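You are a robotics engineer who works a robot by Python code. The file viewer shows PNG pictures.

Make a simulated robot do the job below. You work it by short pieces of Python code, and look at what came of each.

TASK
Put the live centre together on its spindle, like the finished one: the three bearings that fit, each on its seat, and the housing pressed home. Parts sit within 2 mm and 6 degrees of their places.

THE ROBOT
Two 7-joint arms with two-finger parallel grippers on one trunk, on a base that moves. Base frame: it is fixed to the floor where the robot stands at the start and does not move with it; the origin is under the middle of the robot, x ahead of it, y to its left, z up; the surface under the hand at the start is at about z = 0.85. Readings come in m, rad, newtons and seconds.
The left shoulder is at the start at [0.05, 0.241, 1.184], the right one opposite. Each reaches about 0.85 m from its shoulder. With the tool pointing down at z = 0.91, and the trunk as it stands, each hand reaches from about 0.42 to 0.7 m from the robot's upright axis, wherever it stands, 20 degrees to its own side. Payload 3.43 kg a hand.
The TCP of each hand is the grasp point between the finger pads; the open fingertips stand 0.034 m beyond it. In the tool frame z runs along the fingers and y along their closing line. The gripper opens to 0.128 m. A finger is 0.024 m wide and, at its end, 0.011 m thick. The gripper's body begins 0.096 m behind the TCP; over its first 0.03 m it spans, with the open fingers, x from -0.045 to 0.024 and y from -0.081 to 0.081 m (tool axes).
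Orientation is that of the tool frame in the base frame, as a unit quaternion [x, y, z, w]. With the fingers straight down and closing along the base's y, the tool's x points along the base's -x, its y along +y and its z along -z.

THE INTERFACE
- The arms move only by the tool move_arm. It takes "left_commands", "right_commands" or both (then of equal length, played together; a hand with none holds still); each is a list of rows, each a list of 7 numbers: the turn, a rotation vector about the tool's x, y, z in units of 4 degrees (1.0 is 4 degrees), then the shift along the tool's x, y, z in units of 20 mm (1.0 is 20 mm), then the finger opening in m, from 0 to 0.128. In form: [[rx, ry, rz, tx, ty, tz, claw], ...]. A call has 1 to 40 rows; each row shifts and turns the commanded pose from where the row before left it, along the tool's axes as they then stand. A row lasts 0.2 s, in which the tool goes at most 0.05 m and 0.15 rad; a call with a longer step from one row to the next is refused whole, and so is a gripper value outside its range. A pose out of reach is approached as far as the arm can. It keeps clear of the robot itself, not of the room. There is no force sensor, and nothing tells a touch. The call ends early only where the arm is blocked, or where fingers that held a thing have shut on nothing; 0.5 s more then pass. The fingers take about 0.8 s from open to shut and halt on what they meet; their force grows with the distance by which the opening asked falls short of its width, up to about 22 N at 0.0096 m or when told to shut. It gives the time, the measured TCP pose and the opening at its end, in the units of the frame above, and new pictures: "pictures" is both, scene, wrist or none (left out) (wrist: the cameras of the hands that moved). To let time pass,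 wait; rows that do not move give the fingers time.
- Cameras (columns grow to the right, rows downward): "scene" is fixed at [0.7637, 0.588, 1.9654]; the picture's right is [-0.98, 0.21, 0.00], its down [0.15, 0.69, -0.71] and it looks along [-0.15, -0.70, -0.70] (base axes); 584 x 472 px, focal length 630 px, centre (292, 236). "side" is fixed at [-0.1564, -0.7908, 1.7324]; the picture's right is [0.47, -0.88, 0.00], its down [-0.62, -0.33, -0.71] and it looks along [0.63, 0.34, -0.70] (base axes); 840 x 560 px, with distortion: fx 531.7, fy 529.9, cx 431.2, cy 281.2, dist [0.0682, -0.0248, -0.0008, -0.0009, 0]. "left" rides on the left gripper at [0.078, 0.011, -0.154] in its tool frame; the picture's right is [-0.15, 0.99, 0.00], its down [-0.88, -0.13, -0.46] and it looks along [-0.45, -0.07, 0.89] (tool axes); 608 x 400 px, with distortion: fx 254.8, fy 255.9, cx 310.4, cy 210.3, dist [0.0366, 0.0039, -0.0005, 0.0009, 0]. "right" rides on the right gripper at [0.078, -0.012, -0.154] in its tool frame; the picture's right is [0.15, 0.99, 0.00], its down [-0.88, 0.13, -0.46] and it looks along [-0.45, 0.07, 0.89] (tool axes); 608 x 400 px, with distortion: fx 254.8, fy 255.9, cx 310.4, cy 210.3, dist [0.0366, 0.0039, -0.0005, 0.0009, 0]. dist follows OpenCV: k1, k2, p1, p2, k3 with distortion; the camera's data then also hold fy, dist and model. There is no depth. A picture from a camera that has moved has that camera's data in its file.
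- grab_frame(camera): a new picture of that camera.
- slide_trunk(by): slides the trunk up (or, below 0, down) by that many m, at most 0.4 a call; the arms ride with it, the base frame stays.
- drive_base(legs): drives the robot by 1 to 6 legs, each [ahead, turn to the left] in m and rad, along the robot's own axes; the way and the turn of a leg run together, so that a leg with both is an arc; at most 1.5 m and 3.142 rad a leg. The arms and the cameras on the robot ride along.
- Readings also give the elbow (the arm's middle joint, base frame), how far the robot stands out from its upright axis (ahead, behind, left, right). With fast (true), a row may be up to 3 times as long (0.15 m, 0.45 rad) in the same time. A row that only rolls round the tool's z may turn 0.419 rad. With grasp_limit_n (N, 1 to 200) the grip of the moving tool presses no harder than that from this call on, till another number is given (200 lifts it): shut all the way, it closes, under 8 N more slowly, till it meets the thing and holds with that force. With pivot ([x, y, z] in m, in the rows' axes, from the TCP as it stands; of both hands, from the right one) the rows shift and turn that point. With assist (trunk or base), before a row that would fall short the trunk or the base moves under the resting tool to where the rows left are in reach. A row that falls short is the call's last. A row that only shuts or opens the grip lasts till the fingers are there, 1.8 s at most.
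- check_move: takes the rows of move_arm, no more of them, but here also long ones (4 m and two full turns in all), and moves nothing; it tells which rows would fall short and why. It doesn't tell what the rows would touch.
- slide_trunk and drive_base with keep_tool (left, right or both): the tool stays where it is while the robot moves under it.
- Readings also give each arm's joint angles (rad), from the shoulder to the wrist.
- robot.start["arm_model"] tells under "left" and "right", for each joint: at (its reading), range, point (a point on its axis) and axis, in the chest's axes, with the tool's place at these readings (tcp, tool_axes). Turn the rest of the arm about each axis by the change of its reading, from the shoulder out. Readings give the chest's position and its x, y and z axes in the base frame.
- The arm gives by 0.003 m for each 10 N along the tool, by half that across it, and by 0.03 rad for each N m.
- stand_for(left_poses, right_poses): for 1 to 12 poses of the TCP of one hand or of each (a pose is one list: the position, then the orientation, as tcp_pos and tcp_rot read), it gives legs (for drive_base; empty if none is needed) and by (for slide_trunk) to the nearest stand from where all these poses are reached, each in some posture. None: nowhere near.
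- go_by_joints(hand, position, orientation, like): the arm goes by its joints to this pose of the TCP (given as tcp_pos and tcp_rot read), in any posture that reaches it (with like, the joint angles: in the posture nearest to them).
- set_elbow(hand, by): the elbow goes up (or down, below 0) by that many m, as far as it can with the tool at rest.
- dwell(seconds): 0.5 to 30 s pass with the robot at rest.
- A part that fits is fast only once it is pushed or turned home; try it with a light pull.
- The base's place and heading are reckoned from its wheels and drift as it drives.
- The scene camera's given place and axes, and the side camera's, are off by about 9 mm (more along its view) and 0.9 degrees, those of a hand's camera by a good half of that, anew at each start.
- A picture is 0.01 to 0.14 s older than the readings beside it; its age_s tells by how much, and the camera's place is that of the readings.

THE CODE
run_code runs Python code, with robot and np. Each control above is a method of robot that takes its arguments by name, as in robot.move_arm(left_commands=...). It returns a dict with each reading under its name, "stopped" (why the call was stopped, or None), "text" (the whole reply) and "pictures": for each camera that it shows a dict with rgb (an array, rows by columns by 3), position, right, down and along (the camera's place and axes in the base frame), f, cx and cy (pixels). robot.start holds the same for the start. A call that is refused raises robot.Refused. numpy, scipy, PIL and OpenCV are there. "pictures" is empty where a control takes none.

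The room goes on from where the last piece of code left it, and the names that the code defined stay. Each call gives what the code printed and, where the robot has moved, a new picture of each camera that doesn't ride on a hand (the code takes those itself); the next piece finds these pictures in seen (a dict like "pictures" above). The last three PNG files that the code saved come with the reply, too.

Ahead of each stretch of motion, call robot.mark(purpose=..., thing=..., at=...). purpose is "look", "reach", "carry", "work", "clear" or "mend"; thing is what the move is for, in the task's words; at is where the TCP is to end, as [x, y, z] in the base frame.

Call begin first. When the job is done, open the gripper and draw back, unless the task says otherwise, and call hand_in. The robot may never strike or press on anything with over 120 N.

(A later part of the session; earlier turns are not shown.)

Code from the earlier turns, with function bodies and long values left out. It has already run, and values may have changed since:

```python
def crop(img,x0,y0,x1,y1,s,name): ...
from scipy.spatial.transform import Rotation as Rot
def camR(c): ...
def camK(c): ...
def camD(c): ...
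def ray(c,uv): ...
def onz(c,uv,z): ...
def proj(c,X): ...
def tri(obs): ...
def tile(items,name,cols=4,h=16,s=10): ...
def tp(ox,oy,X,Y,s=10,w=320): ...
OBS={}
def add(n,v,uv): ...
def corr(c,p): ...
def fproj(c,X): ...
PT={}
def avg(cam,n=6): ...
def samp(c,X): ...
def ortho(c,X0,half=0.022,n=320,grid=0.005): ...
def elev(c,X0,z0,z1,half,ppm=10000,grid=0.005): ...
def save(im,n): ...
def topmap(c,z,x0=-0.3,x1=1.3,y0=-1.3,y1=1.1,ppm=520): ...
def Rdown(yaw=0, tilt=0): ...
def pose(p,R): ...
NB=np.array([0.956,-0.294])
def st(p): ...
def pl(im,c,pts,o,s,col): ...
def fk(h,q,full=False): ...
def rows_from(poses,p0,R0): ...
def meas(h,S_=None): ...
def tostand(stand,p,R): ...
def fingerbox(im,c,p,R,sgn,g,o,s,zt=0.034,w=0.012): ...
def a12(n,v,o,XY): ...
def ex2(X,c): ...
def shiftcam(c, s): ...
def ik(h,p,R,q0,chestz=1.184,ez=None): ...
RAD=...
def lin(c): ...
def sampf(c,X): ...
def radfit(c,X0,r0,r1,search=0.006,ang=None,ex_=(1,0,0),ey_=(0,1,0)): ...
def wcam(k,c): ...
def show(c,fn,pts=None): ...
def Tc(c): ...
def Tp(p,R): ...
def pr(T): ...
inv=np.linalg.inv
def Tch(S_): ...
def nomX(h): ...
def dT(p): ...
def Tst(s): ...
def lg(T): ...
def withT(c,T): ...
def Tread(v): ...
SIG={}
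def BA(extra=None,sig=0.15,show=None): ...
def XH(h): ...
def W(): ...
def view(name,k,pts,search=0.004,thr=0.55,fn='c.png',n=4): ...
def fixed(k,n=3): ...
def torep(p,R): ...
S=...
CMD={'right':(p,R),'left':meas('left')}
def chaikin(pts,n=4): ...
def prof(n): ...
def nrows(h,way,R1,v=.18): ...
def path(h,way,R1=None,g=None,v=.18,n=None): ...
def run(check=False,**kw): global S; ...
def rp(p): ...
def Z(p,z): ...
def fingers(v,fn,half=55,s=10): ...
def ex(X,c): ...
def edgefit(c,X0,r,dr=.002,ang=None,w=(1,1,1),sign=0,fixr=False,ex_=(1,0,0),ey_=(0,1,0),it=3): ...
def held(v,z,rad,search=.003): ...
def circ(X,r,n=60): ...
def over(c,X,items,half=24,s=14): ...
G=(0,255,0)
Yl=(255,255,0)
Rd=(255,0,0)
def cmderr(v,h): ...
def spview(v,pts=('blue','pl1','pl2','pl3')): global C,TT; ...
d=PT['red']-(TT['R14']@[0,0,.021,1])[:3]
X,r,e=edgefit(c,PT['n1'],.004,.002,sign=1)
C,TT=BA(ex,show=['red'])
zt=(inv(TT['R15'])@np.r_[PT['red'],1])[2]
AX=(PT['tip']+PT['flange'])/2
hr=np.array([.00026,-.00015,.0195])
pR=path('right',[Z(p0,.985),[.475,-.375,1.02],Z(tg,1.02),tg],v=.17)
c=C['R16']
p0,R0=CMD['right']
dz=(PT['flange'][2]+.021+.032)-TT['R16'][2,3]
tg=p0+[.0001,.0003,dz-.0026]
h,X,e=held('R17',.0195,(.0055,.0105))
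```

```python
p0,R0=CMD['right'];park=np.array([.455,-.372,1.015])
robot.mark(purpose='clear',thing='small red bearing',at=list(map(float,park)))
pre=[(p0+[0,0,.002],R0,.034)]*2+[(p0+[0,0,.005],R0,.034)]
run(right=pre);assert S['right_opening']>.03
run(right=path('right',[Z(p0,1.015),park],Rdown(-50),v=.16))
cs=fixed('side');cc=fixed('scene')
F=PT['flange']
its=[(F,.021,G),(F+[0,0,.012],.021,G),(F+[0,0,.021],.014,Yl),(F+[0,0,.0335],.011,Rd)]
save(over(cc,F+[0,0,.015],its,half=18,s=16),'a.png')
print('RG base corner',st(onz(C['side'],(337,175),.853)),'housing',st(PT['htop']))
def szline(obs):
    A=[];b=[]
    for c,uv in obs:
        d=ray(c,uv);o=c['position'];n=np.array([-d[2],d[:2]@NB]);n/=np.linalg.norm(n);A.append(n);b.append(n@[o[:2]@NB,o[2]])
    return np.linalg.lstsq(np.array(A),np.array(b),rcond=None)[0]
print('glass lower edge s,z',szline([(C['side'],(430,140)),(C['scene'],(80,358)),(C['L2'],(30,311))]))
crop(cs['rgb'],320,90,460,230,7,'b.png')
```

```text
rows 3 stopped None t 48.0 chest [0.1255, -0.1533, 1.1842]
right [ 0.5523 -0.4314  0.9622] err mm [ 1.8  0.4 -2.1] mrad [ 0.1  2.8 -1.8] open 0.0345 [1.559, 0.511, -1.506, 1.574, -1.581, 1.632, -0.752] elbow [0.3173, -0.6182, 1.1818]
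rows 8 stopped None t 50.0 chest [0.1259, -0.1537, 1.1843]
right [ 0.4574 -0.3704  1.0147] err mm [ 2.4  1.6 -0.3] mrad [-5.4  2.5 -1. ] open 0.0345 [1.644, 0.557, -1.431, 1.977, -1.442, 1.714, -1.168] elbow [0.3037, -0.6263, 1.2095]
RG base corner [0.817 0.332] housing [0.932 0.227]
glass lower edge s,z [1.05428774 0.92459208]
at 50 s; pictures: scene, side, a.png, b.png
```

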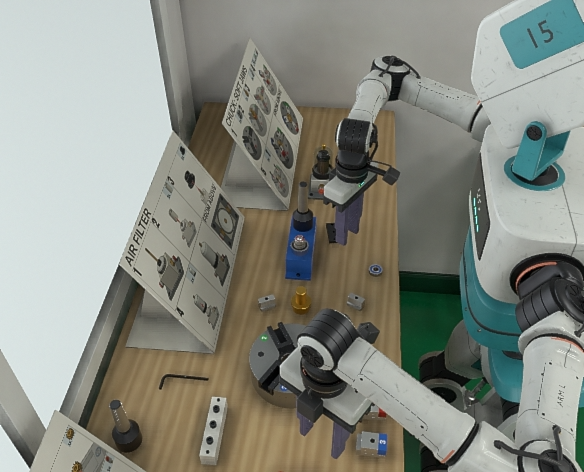

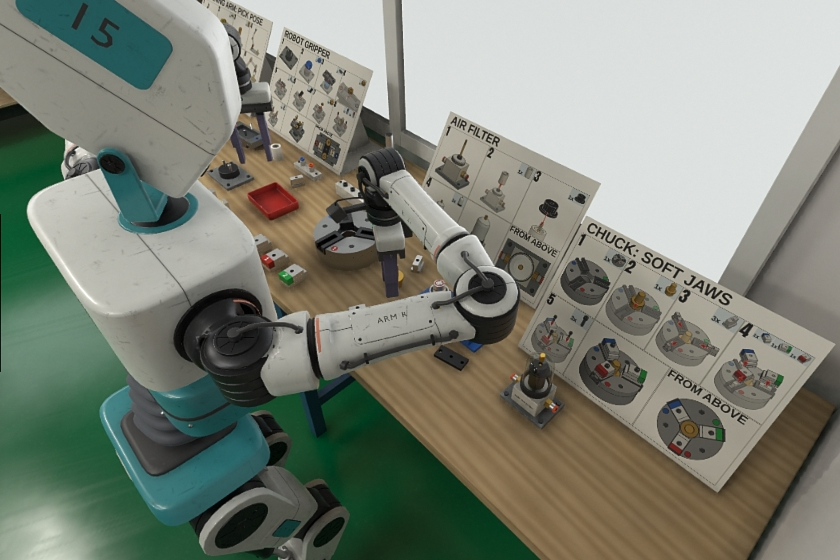

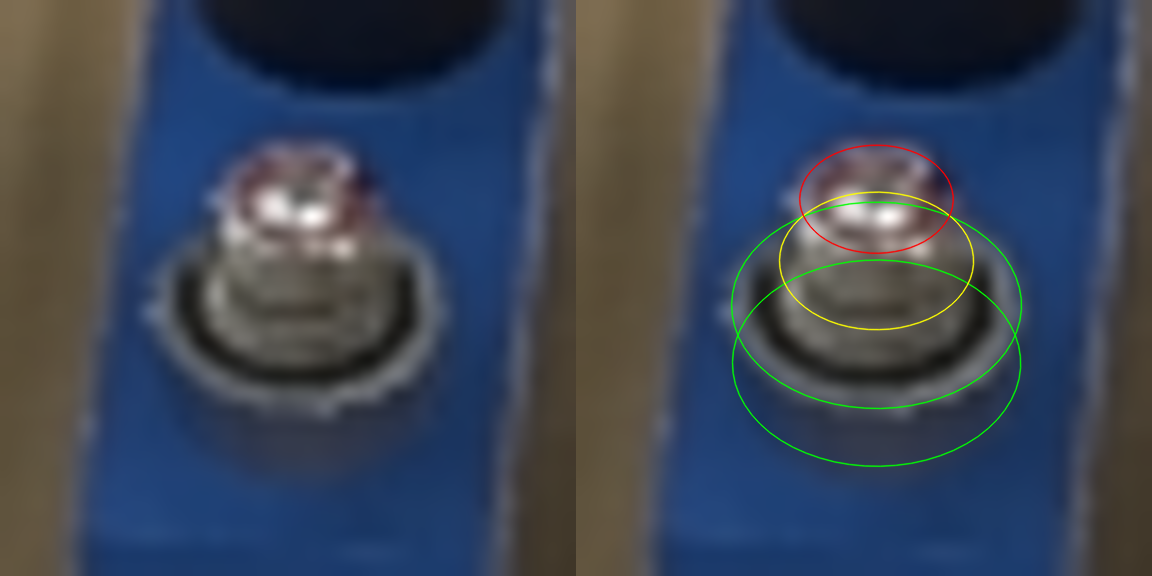

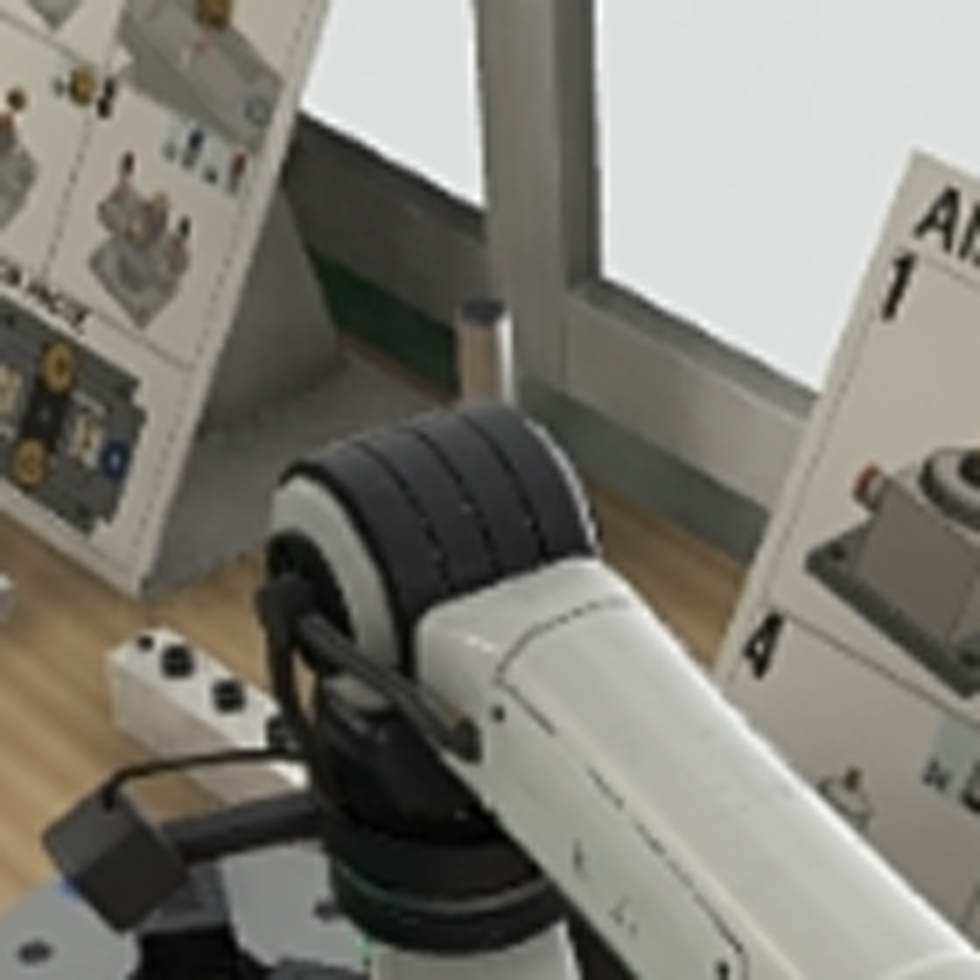

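```python
c=view('R18','right',[]);show(c,'a.png')
Tn=Tch(S)
for ahead,turn in((.052,-.5),(.045,-.5),(.06,-.5),(.04,-.6)):
    Tb=Tn@dT([0,0,turn,ahead*np.cos(turn/2),ahead*np.sin(turn/2),0]);M=Tn@inv(Tb)
    hp=rp(PT['htop']);sp=rp(AX)
    seq=[([.83,-.06,1.06],60),(Z(hp,1.04),70),(Z(hp,.94),70),(Z(hp,1.08),70),([.8,-.09,1.1],50),([.62,-.36,1.1],0),(Z(sp,1.06),-17),(Z(sp,.975),-17)]
    ps=[]
    for p,y in seq:
        T=M@Tp(np.array(p),Rdown(y));ps.append((T[:3,3],Rot.from_matrix(T[:3,:3]),.04))
    print(np.round(Tb[:3,3],3),'edge',.4176-Tb[:2,3]@NB,'shoulder-housing',np.linalg.norm((Tb@[.05,.241,0,1])[:2]-hp[:2]))
    run(check=True,left=ps)
```

```text
[ 0.169 -0.182  1.184] edge 0.2021369461338665 shoulder-housing 0.5782949116520101
8 every row is in reach
[ 0.163 -0.178  1.184] edge 0.2088562533850768 shoulder-housing 0.584135688941382
8 every row is in reach
[ 0.176 -0.187  1.184] edge 0.19445773784676906 shoulder-housing 0.5716516231660813
8 every row is in reach
[ 0.158 -0.177  1.184] edge 0.2142655130426326 shoulder-housing 0.5783369111314185
8 left hand would fall short: row 5, 6 (row 5: joint 1, 3, 6 at its end (1 is at the shoulder); short by 0.058 m and 0.122 rad; another posture of the arm reaches the last pose; with assist the robot looks for a place from which the rows are in reach)
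at 50 s; pictures: scene, side, a.png
```

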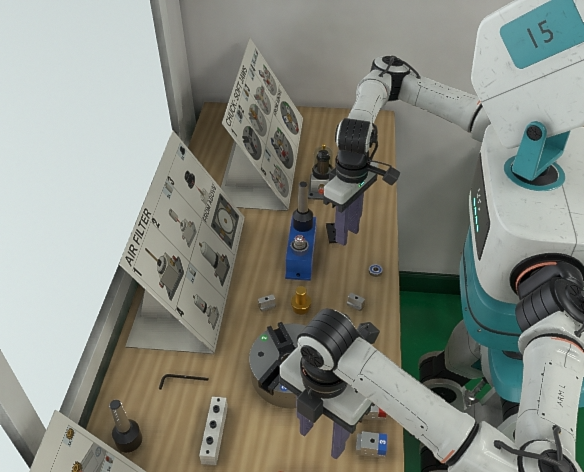

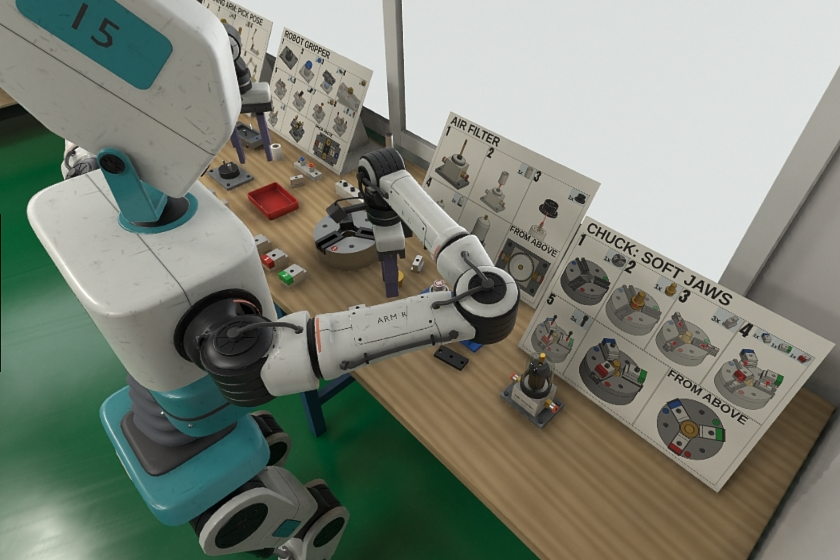

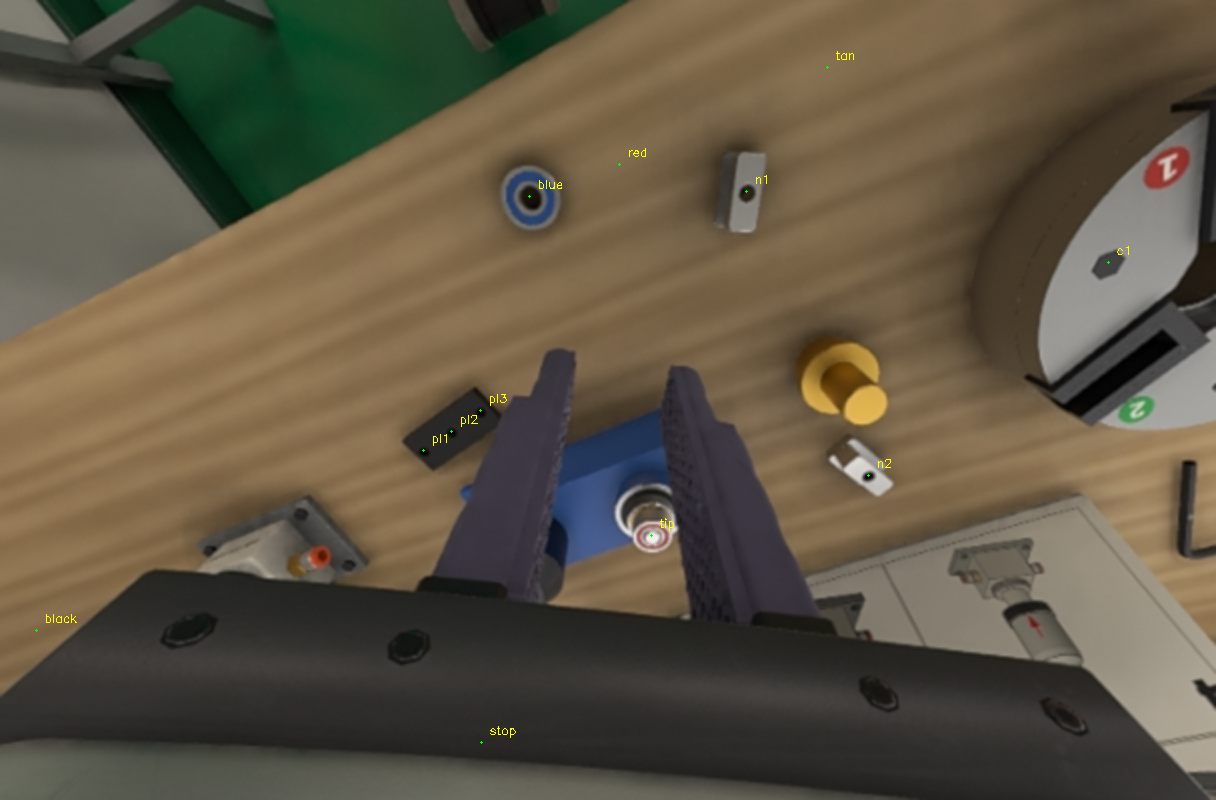

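```python
c=view('R18','right',['blue','n1','n2','pl1','pl2','pl3','c1'],search=.002)
save(over(c,F+[0,0,.015],its,half=26,s=11),'c.png')
robot.mark(purpose='reach',thing='housing',at=list(map(float,Z(rp(PT['htop']),.94))))
S=robot.drive_base(legs=[[0.052,-0.5]]);print(S['text'],S['stopped'])
CUR=2
show(view('R19','right',[]),'a.png');show(view('L3','left',[]),'b.png')
```

```text
R18 blue [ 0.67 -0.29] 0.22 True
R18 n1 [ 0.65 -0.27] 0.26 True
R18 n2 [ 0.67 -0.65] 0.16 True
R18 pl1 [ 0.57 -0.8 ] 0.34 True
R18 pl2 [ 0.71 -0.77] 0.26 True
R18 pl3 [ 0.71 -0.73] 0.41 True
R18 c1 [ 0.73 -0.5 ] 0.17 True
t: 52.2
left_tcp_pos: [0.7357, -0.1904, 1.0594]
left_tcp_rot: [-0.099, 0.995, -0.002, 0.0]
left_opening: 0.0504
left_joint angles: [2.091, 1.353, -1.801, 1.861, -1.381, 1.803, -1.595]
left_elbow: [0.6526, 0.0901, 1.222]
right_tcp_pos: [0.3565, -0.5299, 1.0149]
right_tcp_rot: [0.633, 0.774, -0.002, -0.002]
right_opening: 0.0345
right_joint angles: [1.644, 0.557, -1.429, 1.974, -1.44, 1.716, -1.168]
right_elbow: [0.1024, -0.6818, 1.2075]
trunk travel left (down, up): [-0.355, 0.046]
robot x, y, heading: [0.1698, -0.1818, -0.828]
stands out: [0.458, 0.28, 0.602, 0.448]
chest position: [0.1702, -0.1805, 1.1835]
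chest axes: [[0.6753, -0.7376, 0.0], [0.7376, 0.6753, 0.0], [0.0, 0.0, 1.0]] None
at 52 s; pictures: scene, side, c.png, a.png, b.png
```

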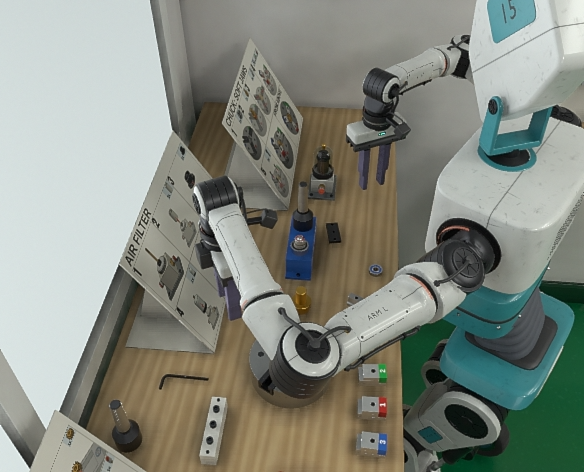

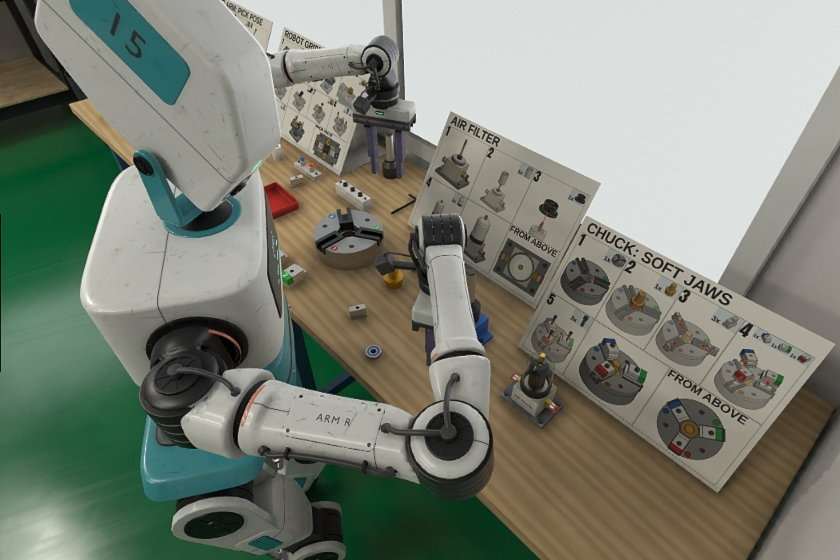

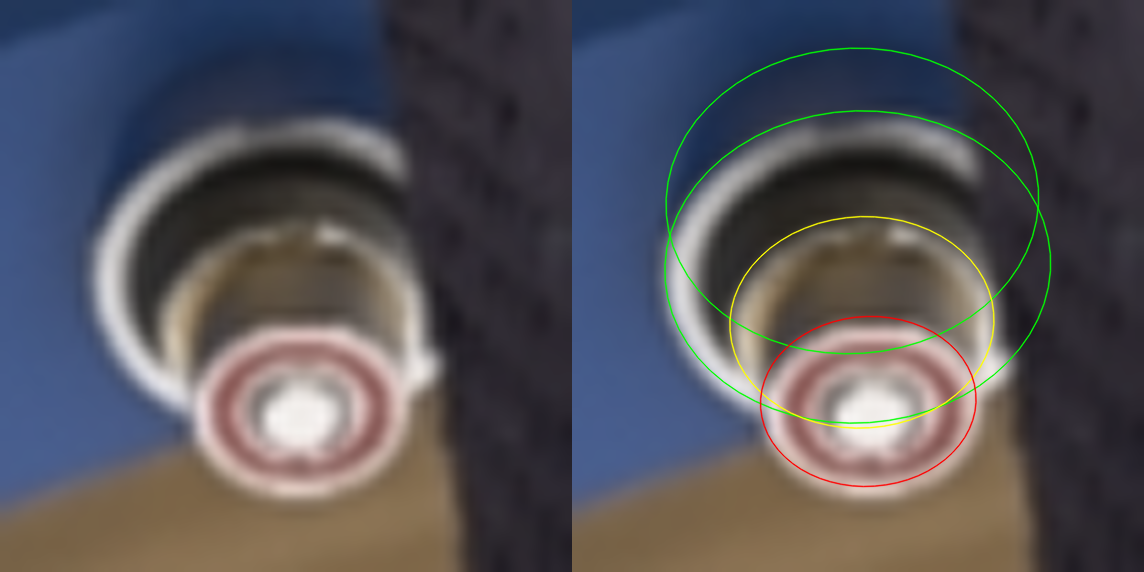

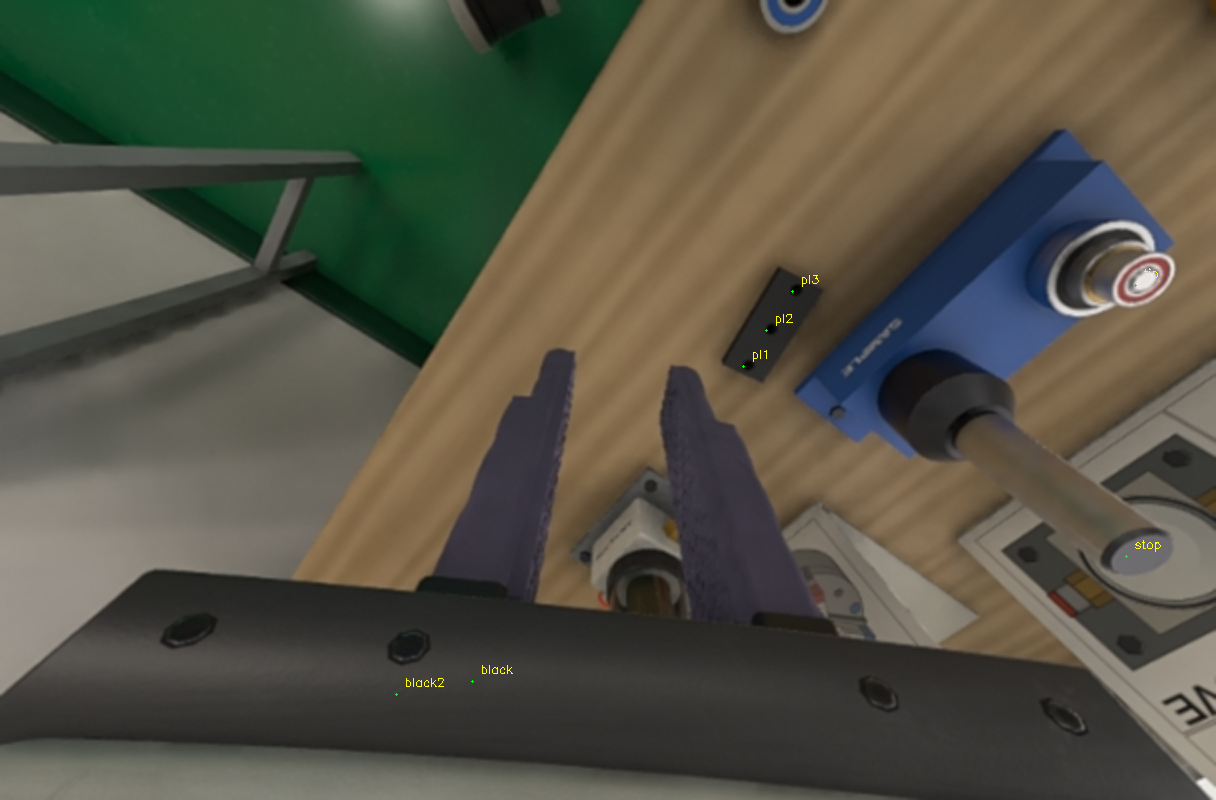

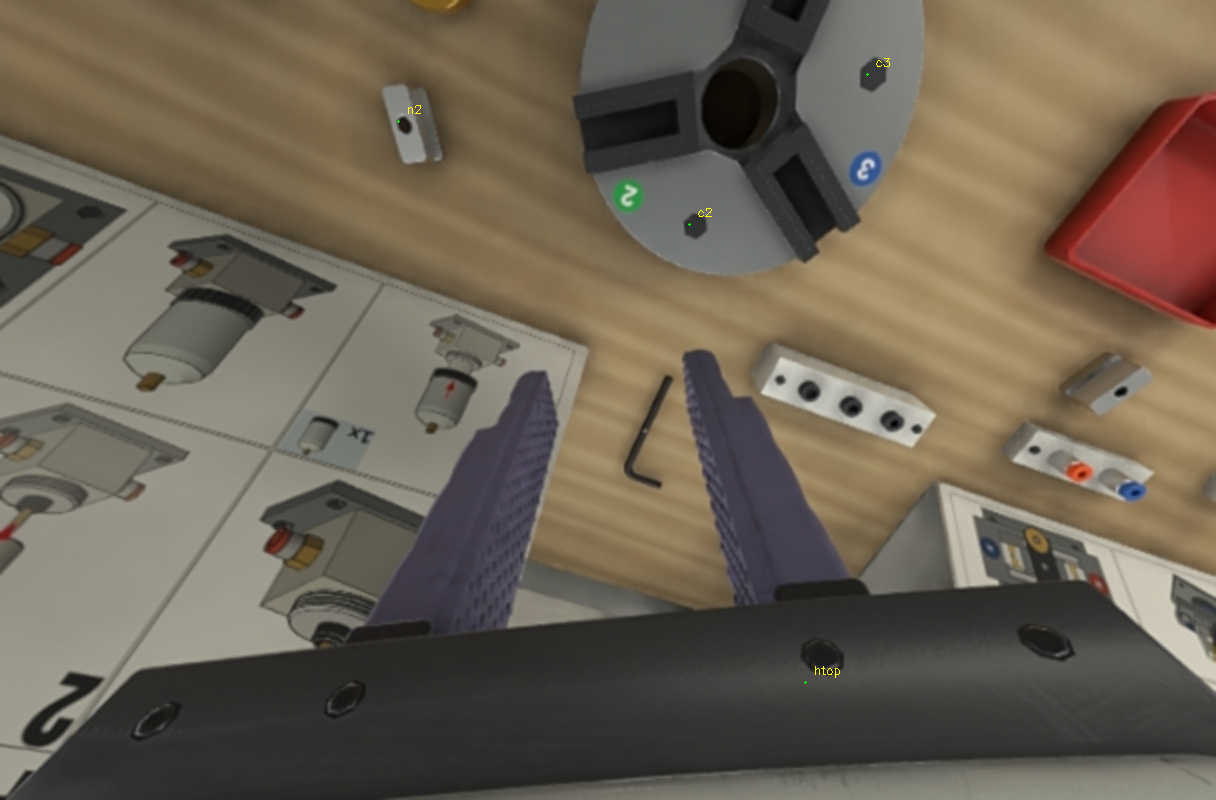

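```python
c=view('R19','right',['pl1','pl2','pl3'],search=.005,fn='a.png')
PT['redS']=PT['flange']+[0,0,.0335];RAD['redS']=(.0058,.0105)
view('R18','right',['redS'],search=.002,thr=.9,fn='a.png');view('R19','right',['redS'],search=.005,thr=.9,fn='a.png')
X,r,e=edgefit(c,onz(c,(571,276),PT['stop'][2]),.009,.0015);print(X-PT['stop'],r,e);add('stop','R19',fproj(c,X)[0]);SIG[('stop','R19')]=.5
save(over(c,X,[(X,r,G)],half=24,s=10),'b.png')
view('L3','left',['n2','c2','c3'],search=.005)
OBS['tip'].pop('R8')
C,TT=BA(ex,show=['flange','tip','redS','htop','stop'])
def resync(h,v):
    T=inv(W())@TT[v];CMD[h]=(T[:3,3].copy(),Rot.from_matrix(T[:3,:3]))
resync('left','L3');resync('right','R19')
hp=rp(PT['htop']);sp=rp((PT['tip']+PT['flange'])/2)
keep=CMD['left']
pA=path('left',[[.83,-.07,1.06],Z(hp,1.04)],Rdown(70),g=.05,v=.18);CMD['left']=pA[-1][:2]
pB=path('left',[Z(hp,.94)],n=3);CMD['left']=pB[-1][:2]
pC=path('left',[Z(hp,1.06),[.82,-.10,1.08],[.68,-.33,1.085],Z(sp+[.02,.03,0],1.085)],Rdown(-17),v=.2)
CMD['left']=keep
print(np.round([np.r_[p,st(p),R.as_euler('zyx',degrees=True)[0]] for p,R,_ in pA+pB+pC],3))
run(check=True,left=pA+pB+pC)
```

```text
R19 pl1 [2.03 1.72] 0.31 True
R19 pl2 [1.87 1.61] 0.29 True
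R19 pl3 [1.69 1.56] 0.33 True
R18 redS [ 1.27 -0.39] 0.45 True
R19 redS [1.99 2.73] 0.3 True
[0.00379363 0.00186399 0.        ] 0.008558417733398643 0.07190785609052147
L3 n2 [1.48 2.98] 0.23 True
L3 c2 [0.24 2.86] 0.2 True
L3 c3 [0.04 2.44] 0.19 True
scene [-0.8 -8.6  3.  -4.2 -7.  15.1] +- [0.9 1.2 1.2 1.6 2.  1.9]
side [-2.3  4.  -5.6 -3.2  0.1 -1.5] +- [1.1 1.5 1.  1.6 1.9 1.7]
right [-6.9  7.3 -0.3 -0.7 -1.3  1.7] +- [0.9 0.9 0.7 0.3 1.  2. ]
left [ 1.7 -3.3 -9.7  2.1 -0.8  1.9] +- [1.3 1.1 0.9 0.3 1.  2. ]
fing [11.2  1.  29.6] +- [0.1 0.2 2.2]
s1 [-3.1 -1.2  0.1 -2.2] +- [0.6 0.6 0.3 1. ]
TR19 [-0.4  0.2  0.6 -0.1  0.3  0.6] +- [1.3 1.2 1.2 0.5 0.5 0.5]
s2 [-4.6 -3.4 -0.1 -7.8] +- [0.7 0.7 0.3 1.6]
TL3 [ 0.   0.5  0.1  0.3  0.1 -0.4] +- [1.2 1.3 1.1 0.5 0.5 0.4]
tip [ 0.5473 -0.4315  0.9427] [0.6 0.5 2.2] {'scene': 0.31, 'side': 0.14, 'R0': 0.06, 'L0': 0.05, 'R6': 0.14, 'R7': 0.31}
flange [ 0.5474 -0.4316  0.9081] [0.6 0.5 2.2] {'scene': 0.12, 'side': 0.09, 'R0': 0.13, 'R6': 0.07, 'L1': 0.1}
stop [ 0.5221 -0.5114  1.0337] [0.6 0.5 2.2] {'L0': 0.05, 'scene': 0.11, 'side': 0.19, 'R0': 0.21, 'R19': 0.82}
htop [ 0.9575 -0.0572  0.9828] [0.8 0.9 2.3] {'scene': 0.09, 'side': 0.08, 'L2': 0.13}
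redS [ 0.5478 -0.4315  0.9415] [0.7 0.6 2.3] {'R18': 0.08, 'R19': 0.06}
[[ 7.41000e-01 -1.85000e-01  1.05900e+00  7.63000e-01  4.10000e-02
   1.67021e+02]
 [ 7.52000e-01 -1.70000e-01  1.05900e+00  7.69000e-01  5.80000e-02
   1.63173e+02]
 [ 7.69000e-01 -1.49000e-01  1.05900e+00  7.79000e-01  8.40000e-02
   1.57384e+02]
 [ 7.91000e-01 -1.22000e-01  1.05900e+00  7.92000e-01  1.16000e-01
   1.50154e+02]
 [ 8.15000e-01 -9.80000e-02  1.05900e+00  8.08000e-01  1.46000e-01
   1.42924e+02]
 [ 8.42000e-01 -7.80000e-02  1.05700e+00  8.28000e-01  1.73000e-01
   1.35694e+02]
 [ 8.74000e-01 -6.60000e-02  1.05300e+00  8.55000e-01  1.94000e-01
   1.28465e+02]
 [ 9.07000e-01 -5.90000e-02  1.04800e+00  8.84000e-01  2.11000e-01
   1.21235e+02]
 [ 9.34000e-01 -5.40000e-02  1.04400e+00  9.09000e-01  2.23000e-01
   1.15445e+02]
 [ 9.52000e-01 -5.20000e-02  1.04100e+00  9.25000e-01  2.30000e-01
   1.11598e+02]
 [ 9.59000e-01 -5.00000e-02  1.04000e+00  9.32000e-01  2.34000e-01
   1.10000e+02]
 [ 9.59000e-01 -5.00000e-02  1.01200e+00  9.32000e-01  2.34000e-01
   1.10000e+02]
 [ 9.59000e-01 -5.00000e-02  9.68000e-01  9.32000e-01  2.34000e-01
   1.10000e+02]
 [ 9.59000e-01 -5.00000e-02  9.40000e-01  9.32000e-01  2.34000e-01
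   1.10000e+02]
 [ 9.59000e-01 -5.00000e-02  9.45000e-01  9.32000e-01  2.34000e-01
   1.10683e+02]
 [ 9.59000e-01 -5.00000e-02  9.57000e-01  9.32000e-01  2.34000e-01
   1.12328e+02]
 [ 9.59000e-01 -5.00000e-02  9.75000e-01  9.32000e-01  2.34000e-01
   1.14803e+02]
 [ 9.58000e-01 -5.10000e-02  9.99000e-01  9.31000e-01  2.33000e-01
   1.18043e+02]
 [ 9.54000e-01 -5.20000e-02  1.02700e+00  9.27000e-01  2.30000e-01
   1.22005e+02]
 [ 9.35000e-01 -5.90000e-02  1.05300e+00  9.11000e-01  2.18000e-01
   1.26656e+02]
 [ 9.01000e-01 -7.10000e-02  1.06800e+00  8.83000e-01  1.97000e-01
   1.31973e+02]
 [ 8.66000e-01 -8.60000e-02  1.07300e+00  8.53000e-01  1.72000e-01
   1.37355e+02]
 [ 8.34000e-01 -1.09000e-01  1.07700e+00  8.30000e-01  1.41000e-01
   1.42736e+02]
 [ 8.07000e-01 -1.37000e-01  1.07900e+00  8.11000e-01  1.06000e-01
   1.48118e+02]
 [ 7.82000e-01 -1.67000e-01  1.08100e+00  7.97000e-01  7.00000e-02
   1.53500e+02]
 [ 7.60000e-01 -1.99000e-01  1.08200e+00  7.85000e-01  3.30000e-02
   1.58882e+02]
 [ 7.39000e-01 -2.33000e-01  1.08300e+00  7.75000e-01 -5.00000e-03
   1.64264e+02]
 [ 7.17000e-01 -2.65000e-01  1.08400e+00  7.64000e-01 -4.30000e-02
   1.69645e+02]
 [ 6.94000e-01 -2.97000e-01  1.08400e+00  7.51000e-01 -8.00000e-02
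   1.75027e+02]
 [ 6.69000e-01 -3.26000e-01  1.08500e+00  7.36000e-01 -1.15000e-01
  -1.79656e+02]
 [ 6.44000e-01 -3.49000e-01  1.08500e+00  7.19000e-01 -1.45000e-01
  -1.75005e+02]
 [ 6.21000e-01 -3.67000e-01  1.08500e+00  7.02000e-01 -1.68000e-01
  -1.71043e+02]
 [ 6.02000e-01 -3.79000e-01  1.08500e+00  6.87000e-01 -1.86000e-01
  -1.67803e+02]
 [ 5.86000e-01 -3.89000e-01  1.08500e+00  6.75000e-01 -2.00000e-01
  -1.65328e+02]
 [ 5.76000e-01 -3.95000e-01  1.08500e+00  6.67000e-01 -2.09000e-01
  -1.63683e+02]
 [ 5.72000e-01 -3.98000e-01  1.08500e+00  6.64000e-01 -2.12000e-01
  -1.63000e+02]]
36 every row is in reach
at 52 s; pictures: scene, side, a.png, b.png, c.png
```

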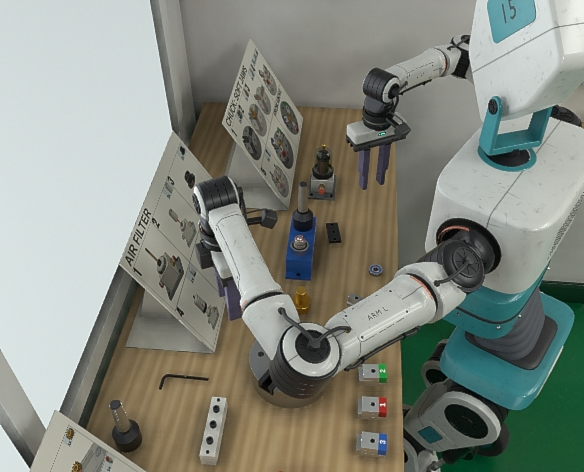

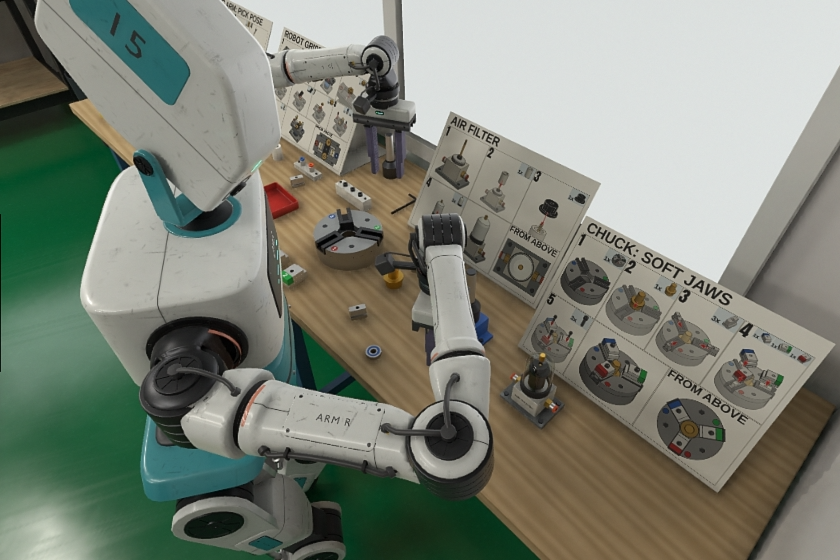

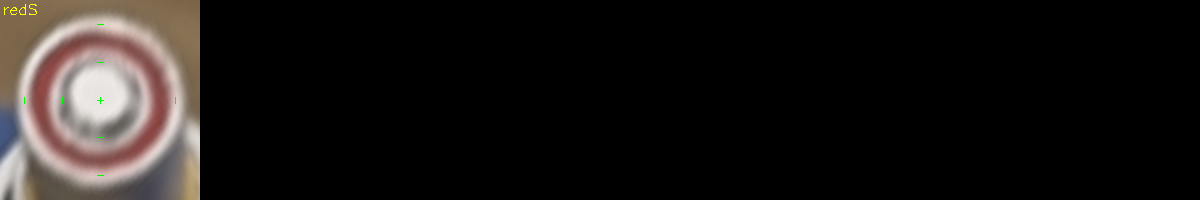

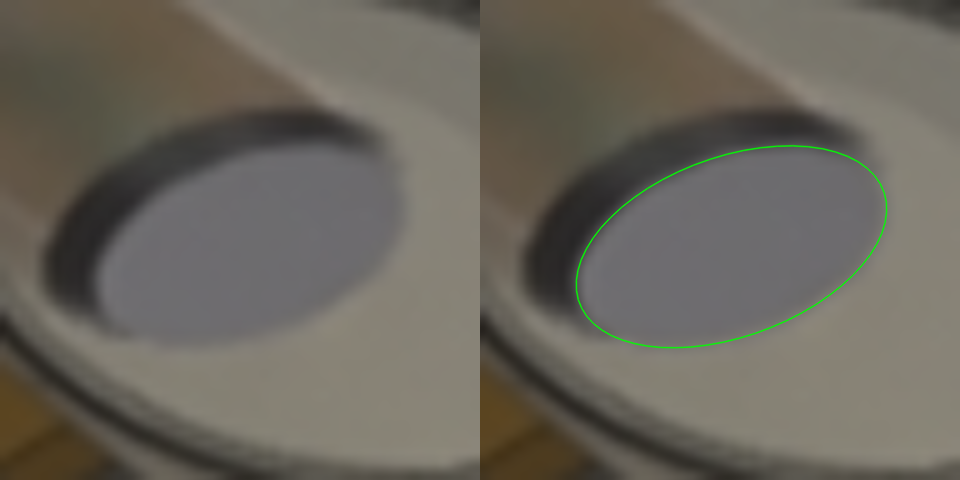

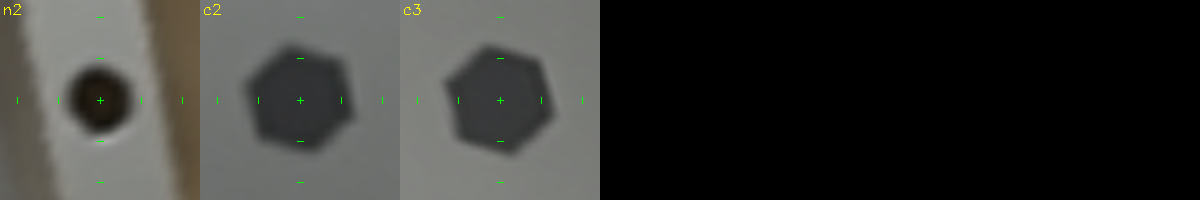

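```python
robot.mark(purpose='reach',thing='housing',at=list(map(float,Z(hp,.94))))
run(left=pA)
c=view('L4','left',[]);show(c,'a.png')
fingers('L4','b.png')
print(cmderr('L4','left'),(inv(TT['L4'])@np.r_[PT['htop'],1])*1000)
H=PT['htop'];ith=lambda H:[(H,.0086,G),(H-[0,0,.08],.014,Yl),(H-[0,0,.098],.023,Rd),(H-[0,0,.13],.023,G)]
save(over(c,H-[0,0,.07],ith(H),half=40,s=8),'c.png')
```

```text
rows 11 stopped None t 54.8 chest [0.1702, -0.1805, 1.183]
left [ 0.9577 -0.053   1.041 ] err mm [-1.4 -2.5  1. ] mrad [-2.3  3.3 -0.8] open 0.0504 [1.953, 1.164, -1.866, 0.71, -1.515, 1.724, -1.564] elbow [0.6736, 0.0332, 1.2296]
(array([-1.23, -2.04,  0.12]), array([-2.8,  3.3, -2.1])) [-2.55645736e+00 -5.79946838e-01  5.72630537e+01  1.00000000e+03]
at 55 s; pictures: scene, side, a.png, b.png, c.png
```

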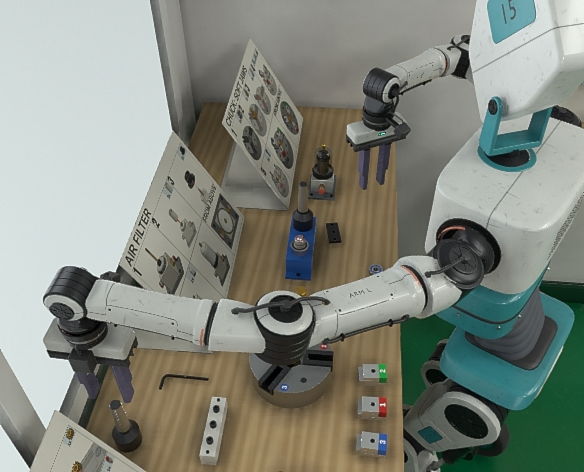

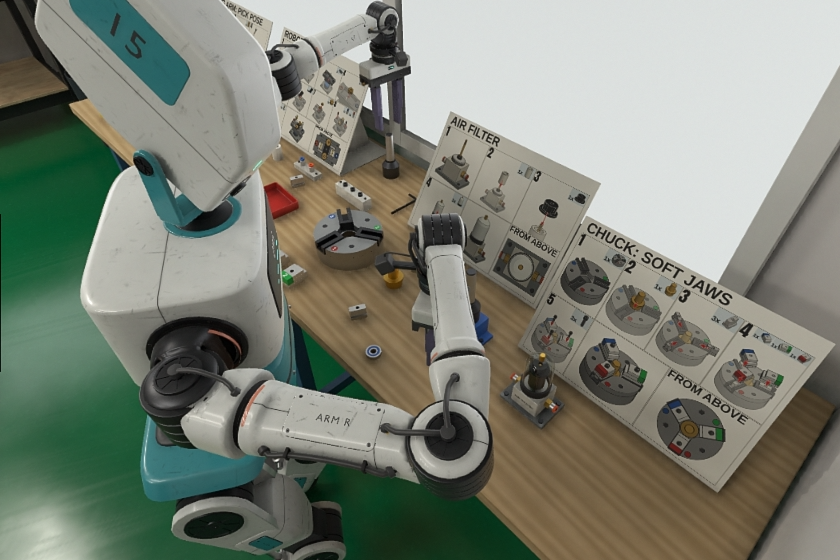

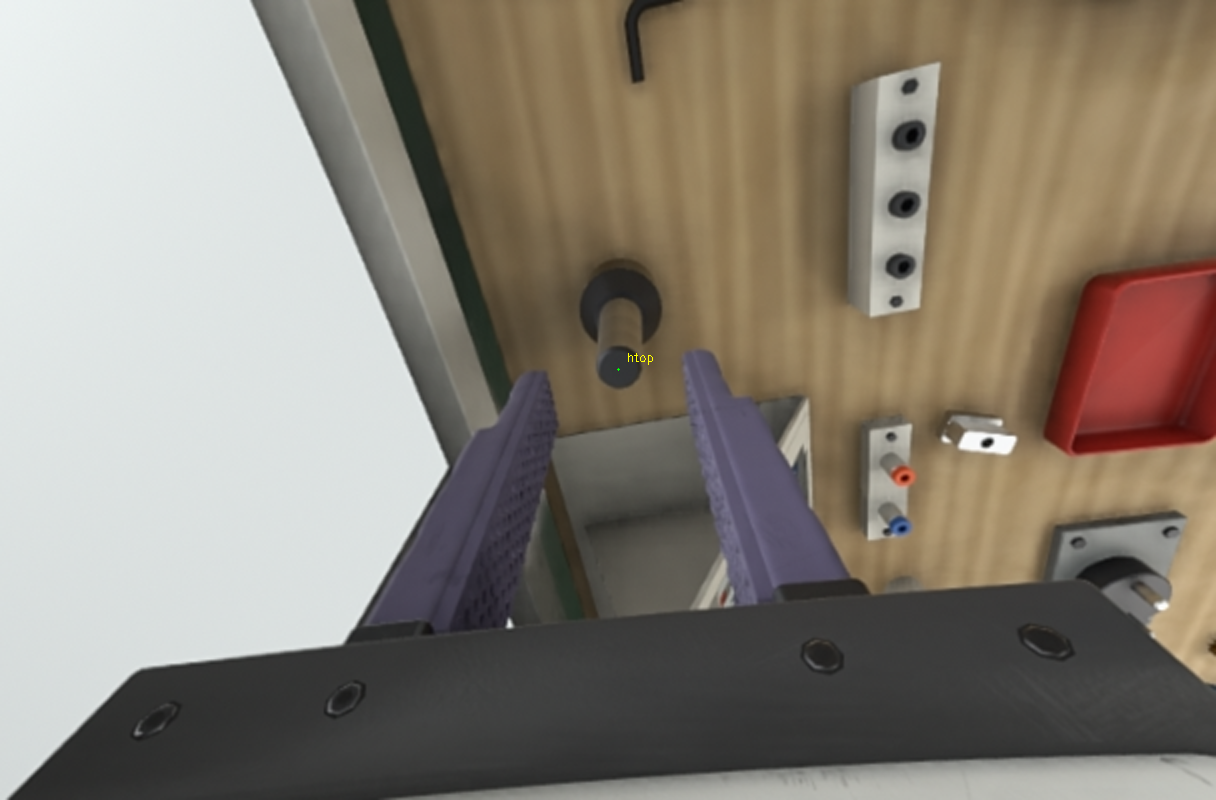

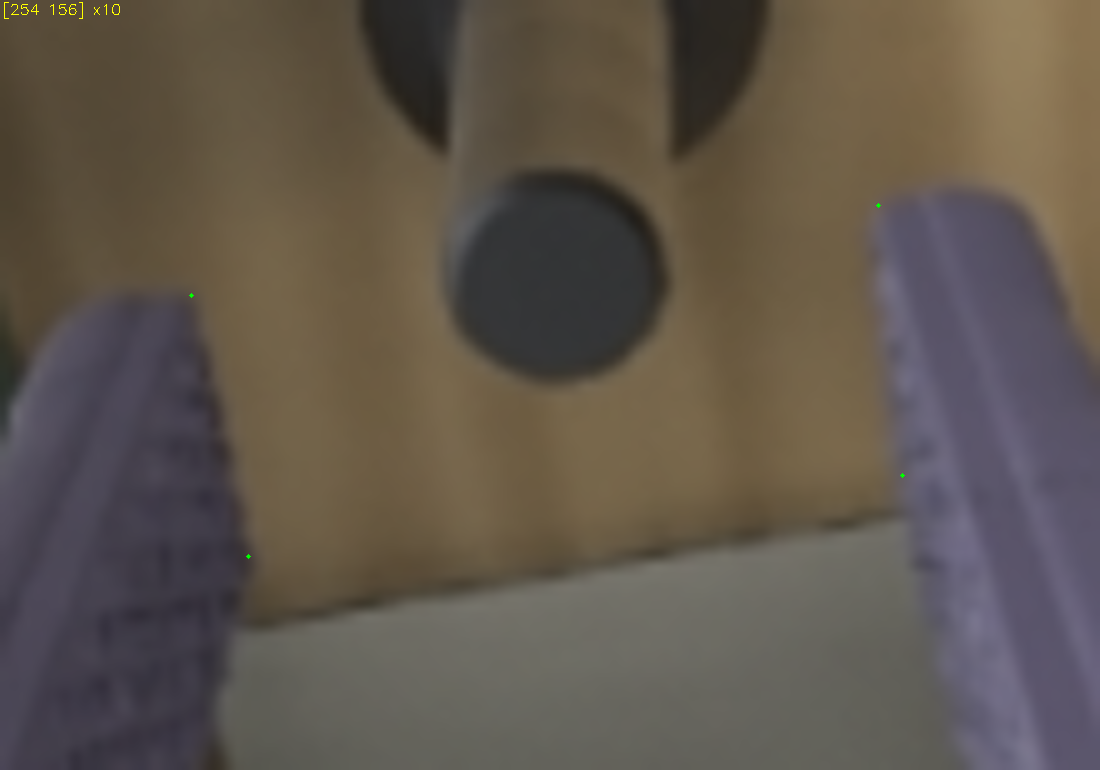

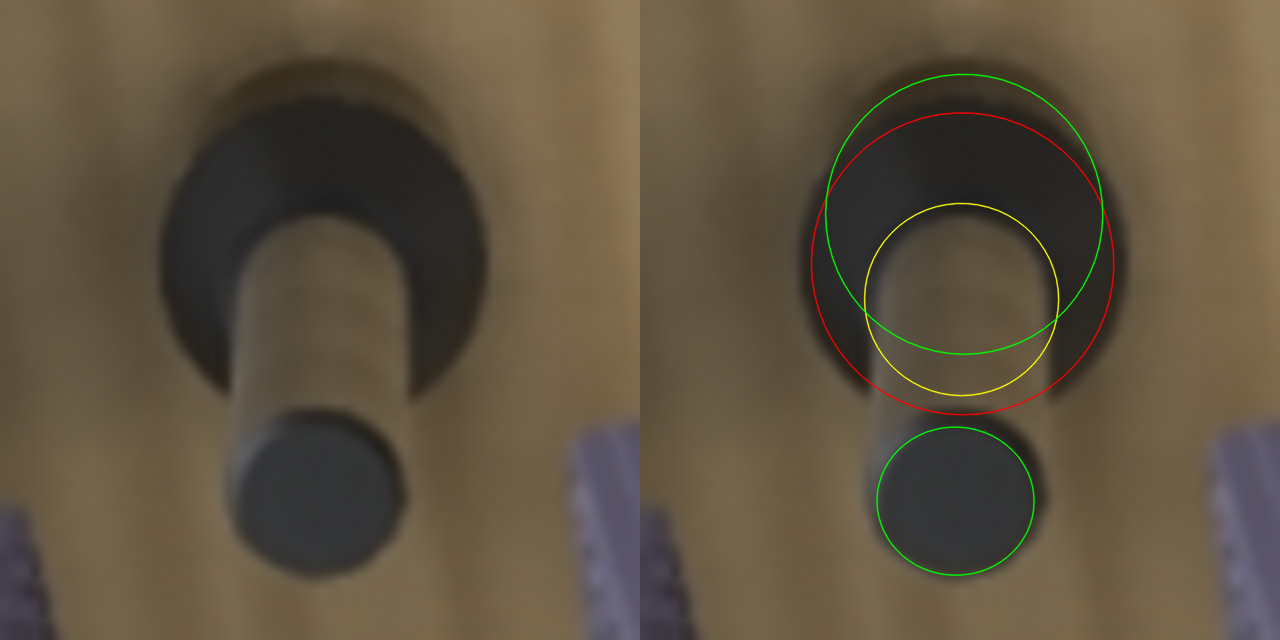

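```python
for n,o,rad in(('n3',{'L4':(987,442),'L3':(1121,391),'L2':(559,490)},(0,.0048)),('m1',{'L4':(909,86),'L3':(780,380),'L2':(245,342)},(0,.007)),('m2',{'L4':(896,301),'L3':(916,429),'L2':(379,449)},(0,.007))):
    PT[n],e=tri([(C[v],np.array(uv)/2-.25) for v,uv in o.items()]);RAD[n]=rad;print(n,PT[n],e)
    for v in o:
        view(v,'left',[n],search=.002)
        if n!='n3': SIG[(n,v)]=.3
c=C['L4']
X,r,e=edgefit(c,PT['htop'],.0086,.0015,ang=np.linspace(10,130,40),fixr=True,sign=1);print(X-PT['htop'],e);add('htop','L4',fproj(c,X)[0]);SIG[('htop','L4')]=.3
for n in('htop','stop'):
    for v in('scene','side','L0','R0'): SIG[(n,v)]=.35
SIG[('stop','R19')]=.25
C,TT=BA(ex,show=['flange','redS','htop','stop','n3'])
save(np.hstack([elev(C['R19'],PT['stop'],0.87,1.05,0.032,ppm=6000)[:1070],elev(C['L2'],PT['htop'],0.87-.051,1.05-.051,0.032,ppm=6000)[:1070],elev(C['R19'],PT['flange'],0.87,1.05,0.032,ppm=6000)[:1070]]),'a.png')
ith=lambda H:[(H,.0086,G),(H-[0,0,.08],.012,Yl),(H-[0,0,.098],.025,Rd),(H-[0,0,.13],.025,G)]
save(over(C['R19'],PT['stop']-[0,0,.105],ith(PT['stop']),half=45,s=7),'b.png')
save(over(C['L4'],PT['htop']-[0,0,.07],ith(PT['htop']),half=40,s=8),'c.png')
```

```text
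n3 [0.78169301 0.14432186 0.87988702] [array([-0.1,  0.2]), array([ 0.1, -0.1]), array([-0.1, -0.1])]
L4 n3 [-0.04  0.04] 0.14 True
L3 n3 [ 0.39 -0.13] 0.19 True
L2 n3 [ 0.78 -0.11] 0.13 True
m1 [ 0.78132978 -0.08631884  0.88980884] [array([-0.3,  0.6]), array([ 0.1, -0.1]), array([-0.4, -0.3])]
L4 m1 [-0.5  -0.17] 0.16 True
L3 m1 [-0.16 -0.34] 0.16 True
L2 m1 [-0.7  0.5] 0.24 True
m2 [0.81276111 0.01419718 0.89008315] [array([-0.2,  0.1]), array([ 0.2, -0.1]), array([-0.1, -0.1])]
L4 m2 [-0.04 -0.09] 0.19 True
L3 m2 [-0.28 -0.39] 0.23 True
L2 m2 [-0.93  0.52] 0.22 True
[-7.93969370e-05  5.53256763e-04  0.00000000e+00] 0.05007356454091627
scene [-0.5 -8.8  3.  -4.  -6.7 15.4] +- [1.  1.2 1.2 1.6 2.  1.9]
side [-2.1  3.8 -5.5 -2.9  0.2 -1.6] +- [1.2 1.5 1.  1.7 1.9 1.7]
right [-7.2  7.2 -0.3 -0.6 -1.3  1.6] +- [0.9 0.9 0.7 0.3 1.  2. ]
left [ 1.3 -3.6 -9.9  2.1 -0.9  1.8] +- [1.2 1.  0.8 0.3 1.  2. ]
fing [11.2  1.  29.5] +- [0.1 0.2 2.2]
s1 [-3.1 -1.2  0.1 -2.1] +- [0.6 0.6 0.2 1. ]
s2 [-4.6 -3.4 -0.  -8. ] +- [0.7 0.7 0.3 1.4]
TL3 [-0.2  0.5  0.1  0.4  0.1 -0.5] +- [1.1 1.2 1.  0.4 0.4 0.4]
TL4 [ 0.1 -0.4  0.1 -0.  -0.1  0.2] +- [1.2 1.2 1.1 0.4 0.5 0.5]
flange [ 0.5474 -0.4317  0.9083] [0.6 0.5 2.2] {'scene': 0.13, 'side': 0.08, 'R0': 0.13, 'R6': 0.07, 'L1': 0.1}
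stop [ 0.5223 -0.5114  1.0343] [0.7 0.6 2.2] {'L0': 0.32, 'scene': 0.25, 'side': 0.31, 'R0': 0.47, 'R19': 0.17}
htop [ 0.9574 -0.057   0.9833] [0.8 0.9 2.3] {'scene': 0.21, 'side': 0.17, 'L2': 0.18, 'L4': 0.12}
redS [ 0.5477 -0.4314  0.9418] [0.7 0.6 2.3] {'R18': 0.07, 'R19': 0.05}
n3 [0.7822 0.1441 0.8802] [0.9 0.8 2.3] {'L4': 0.02, 'L3': 0.07, 'L2': 0.07}
at 55 s; pictures: a.png, b.png, c.png
```

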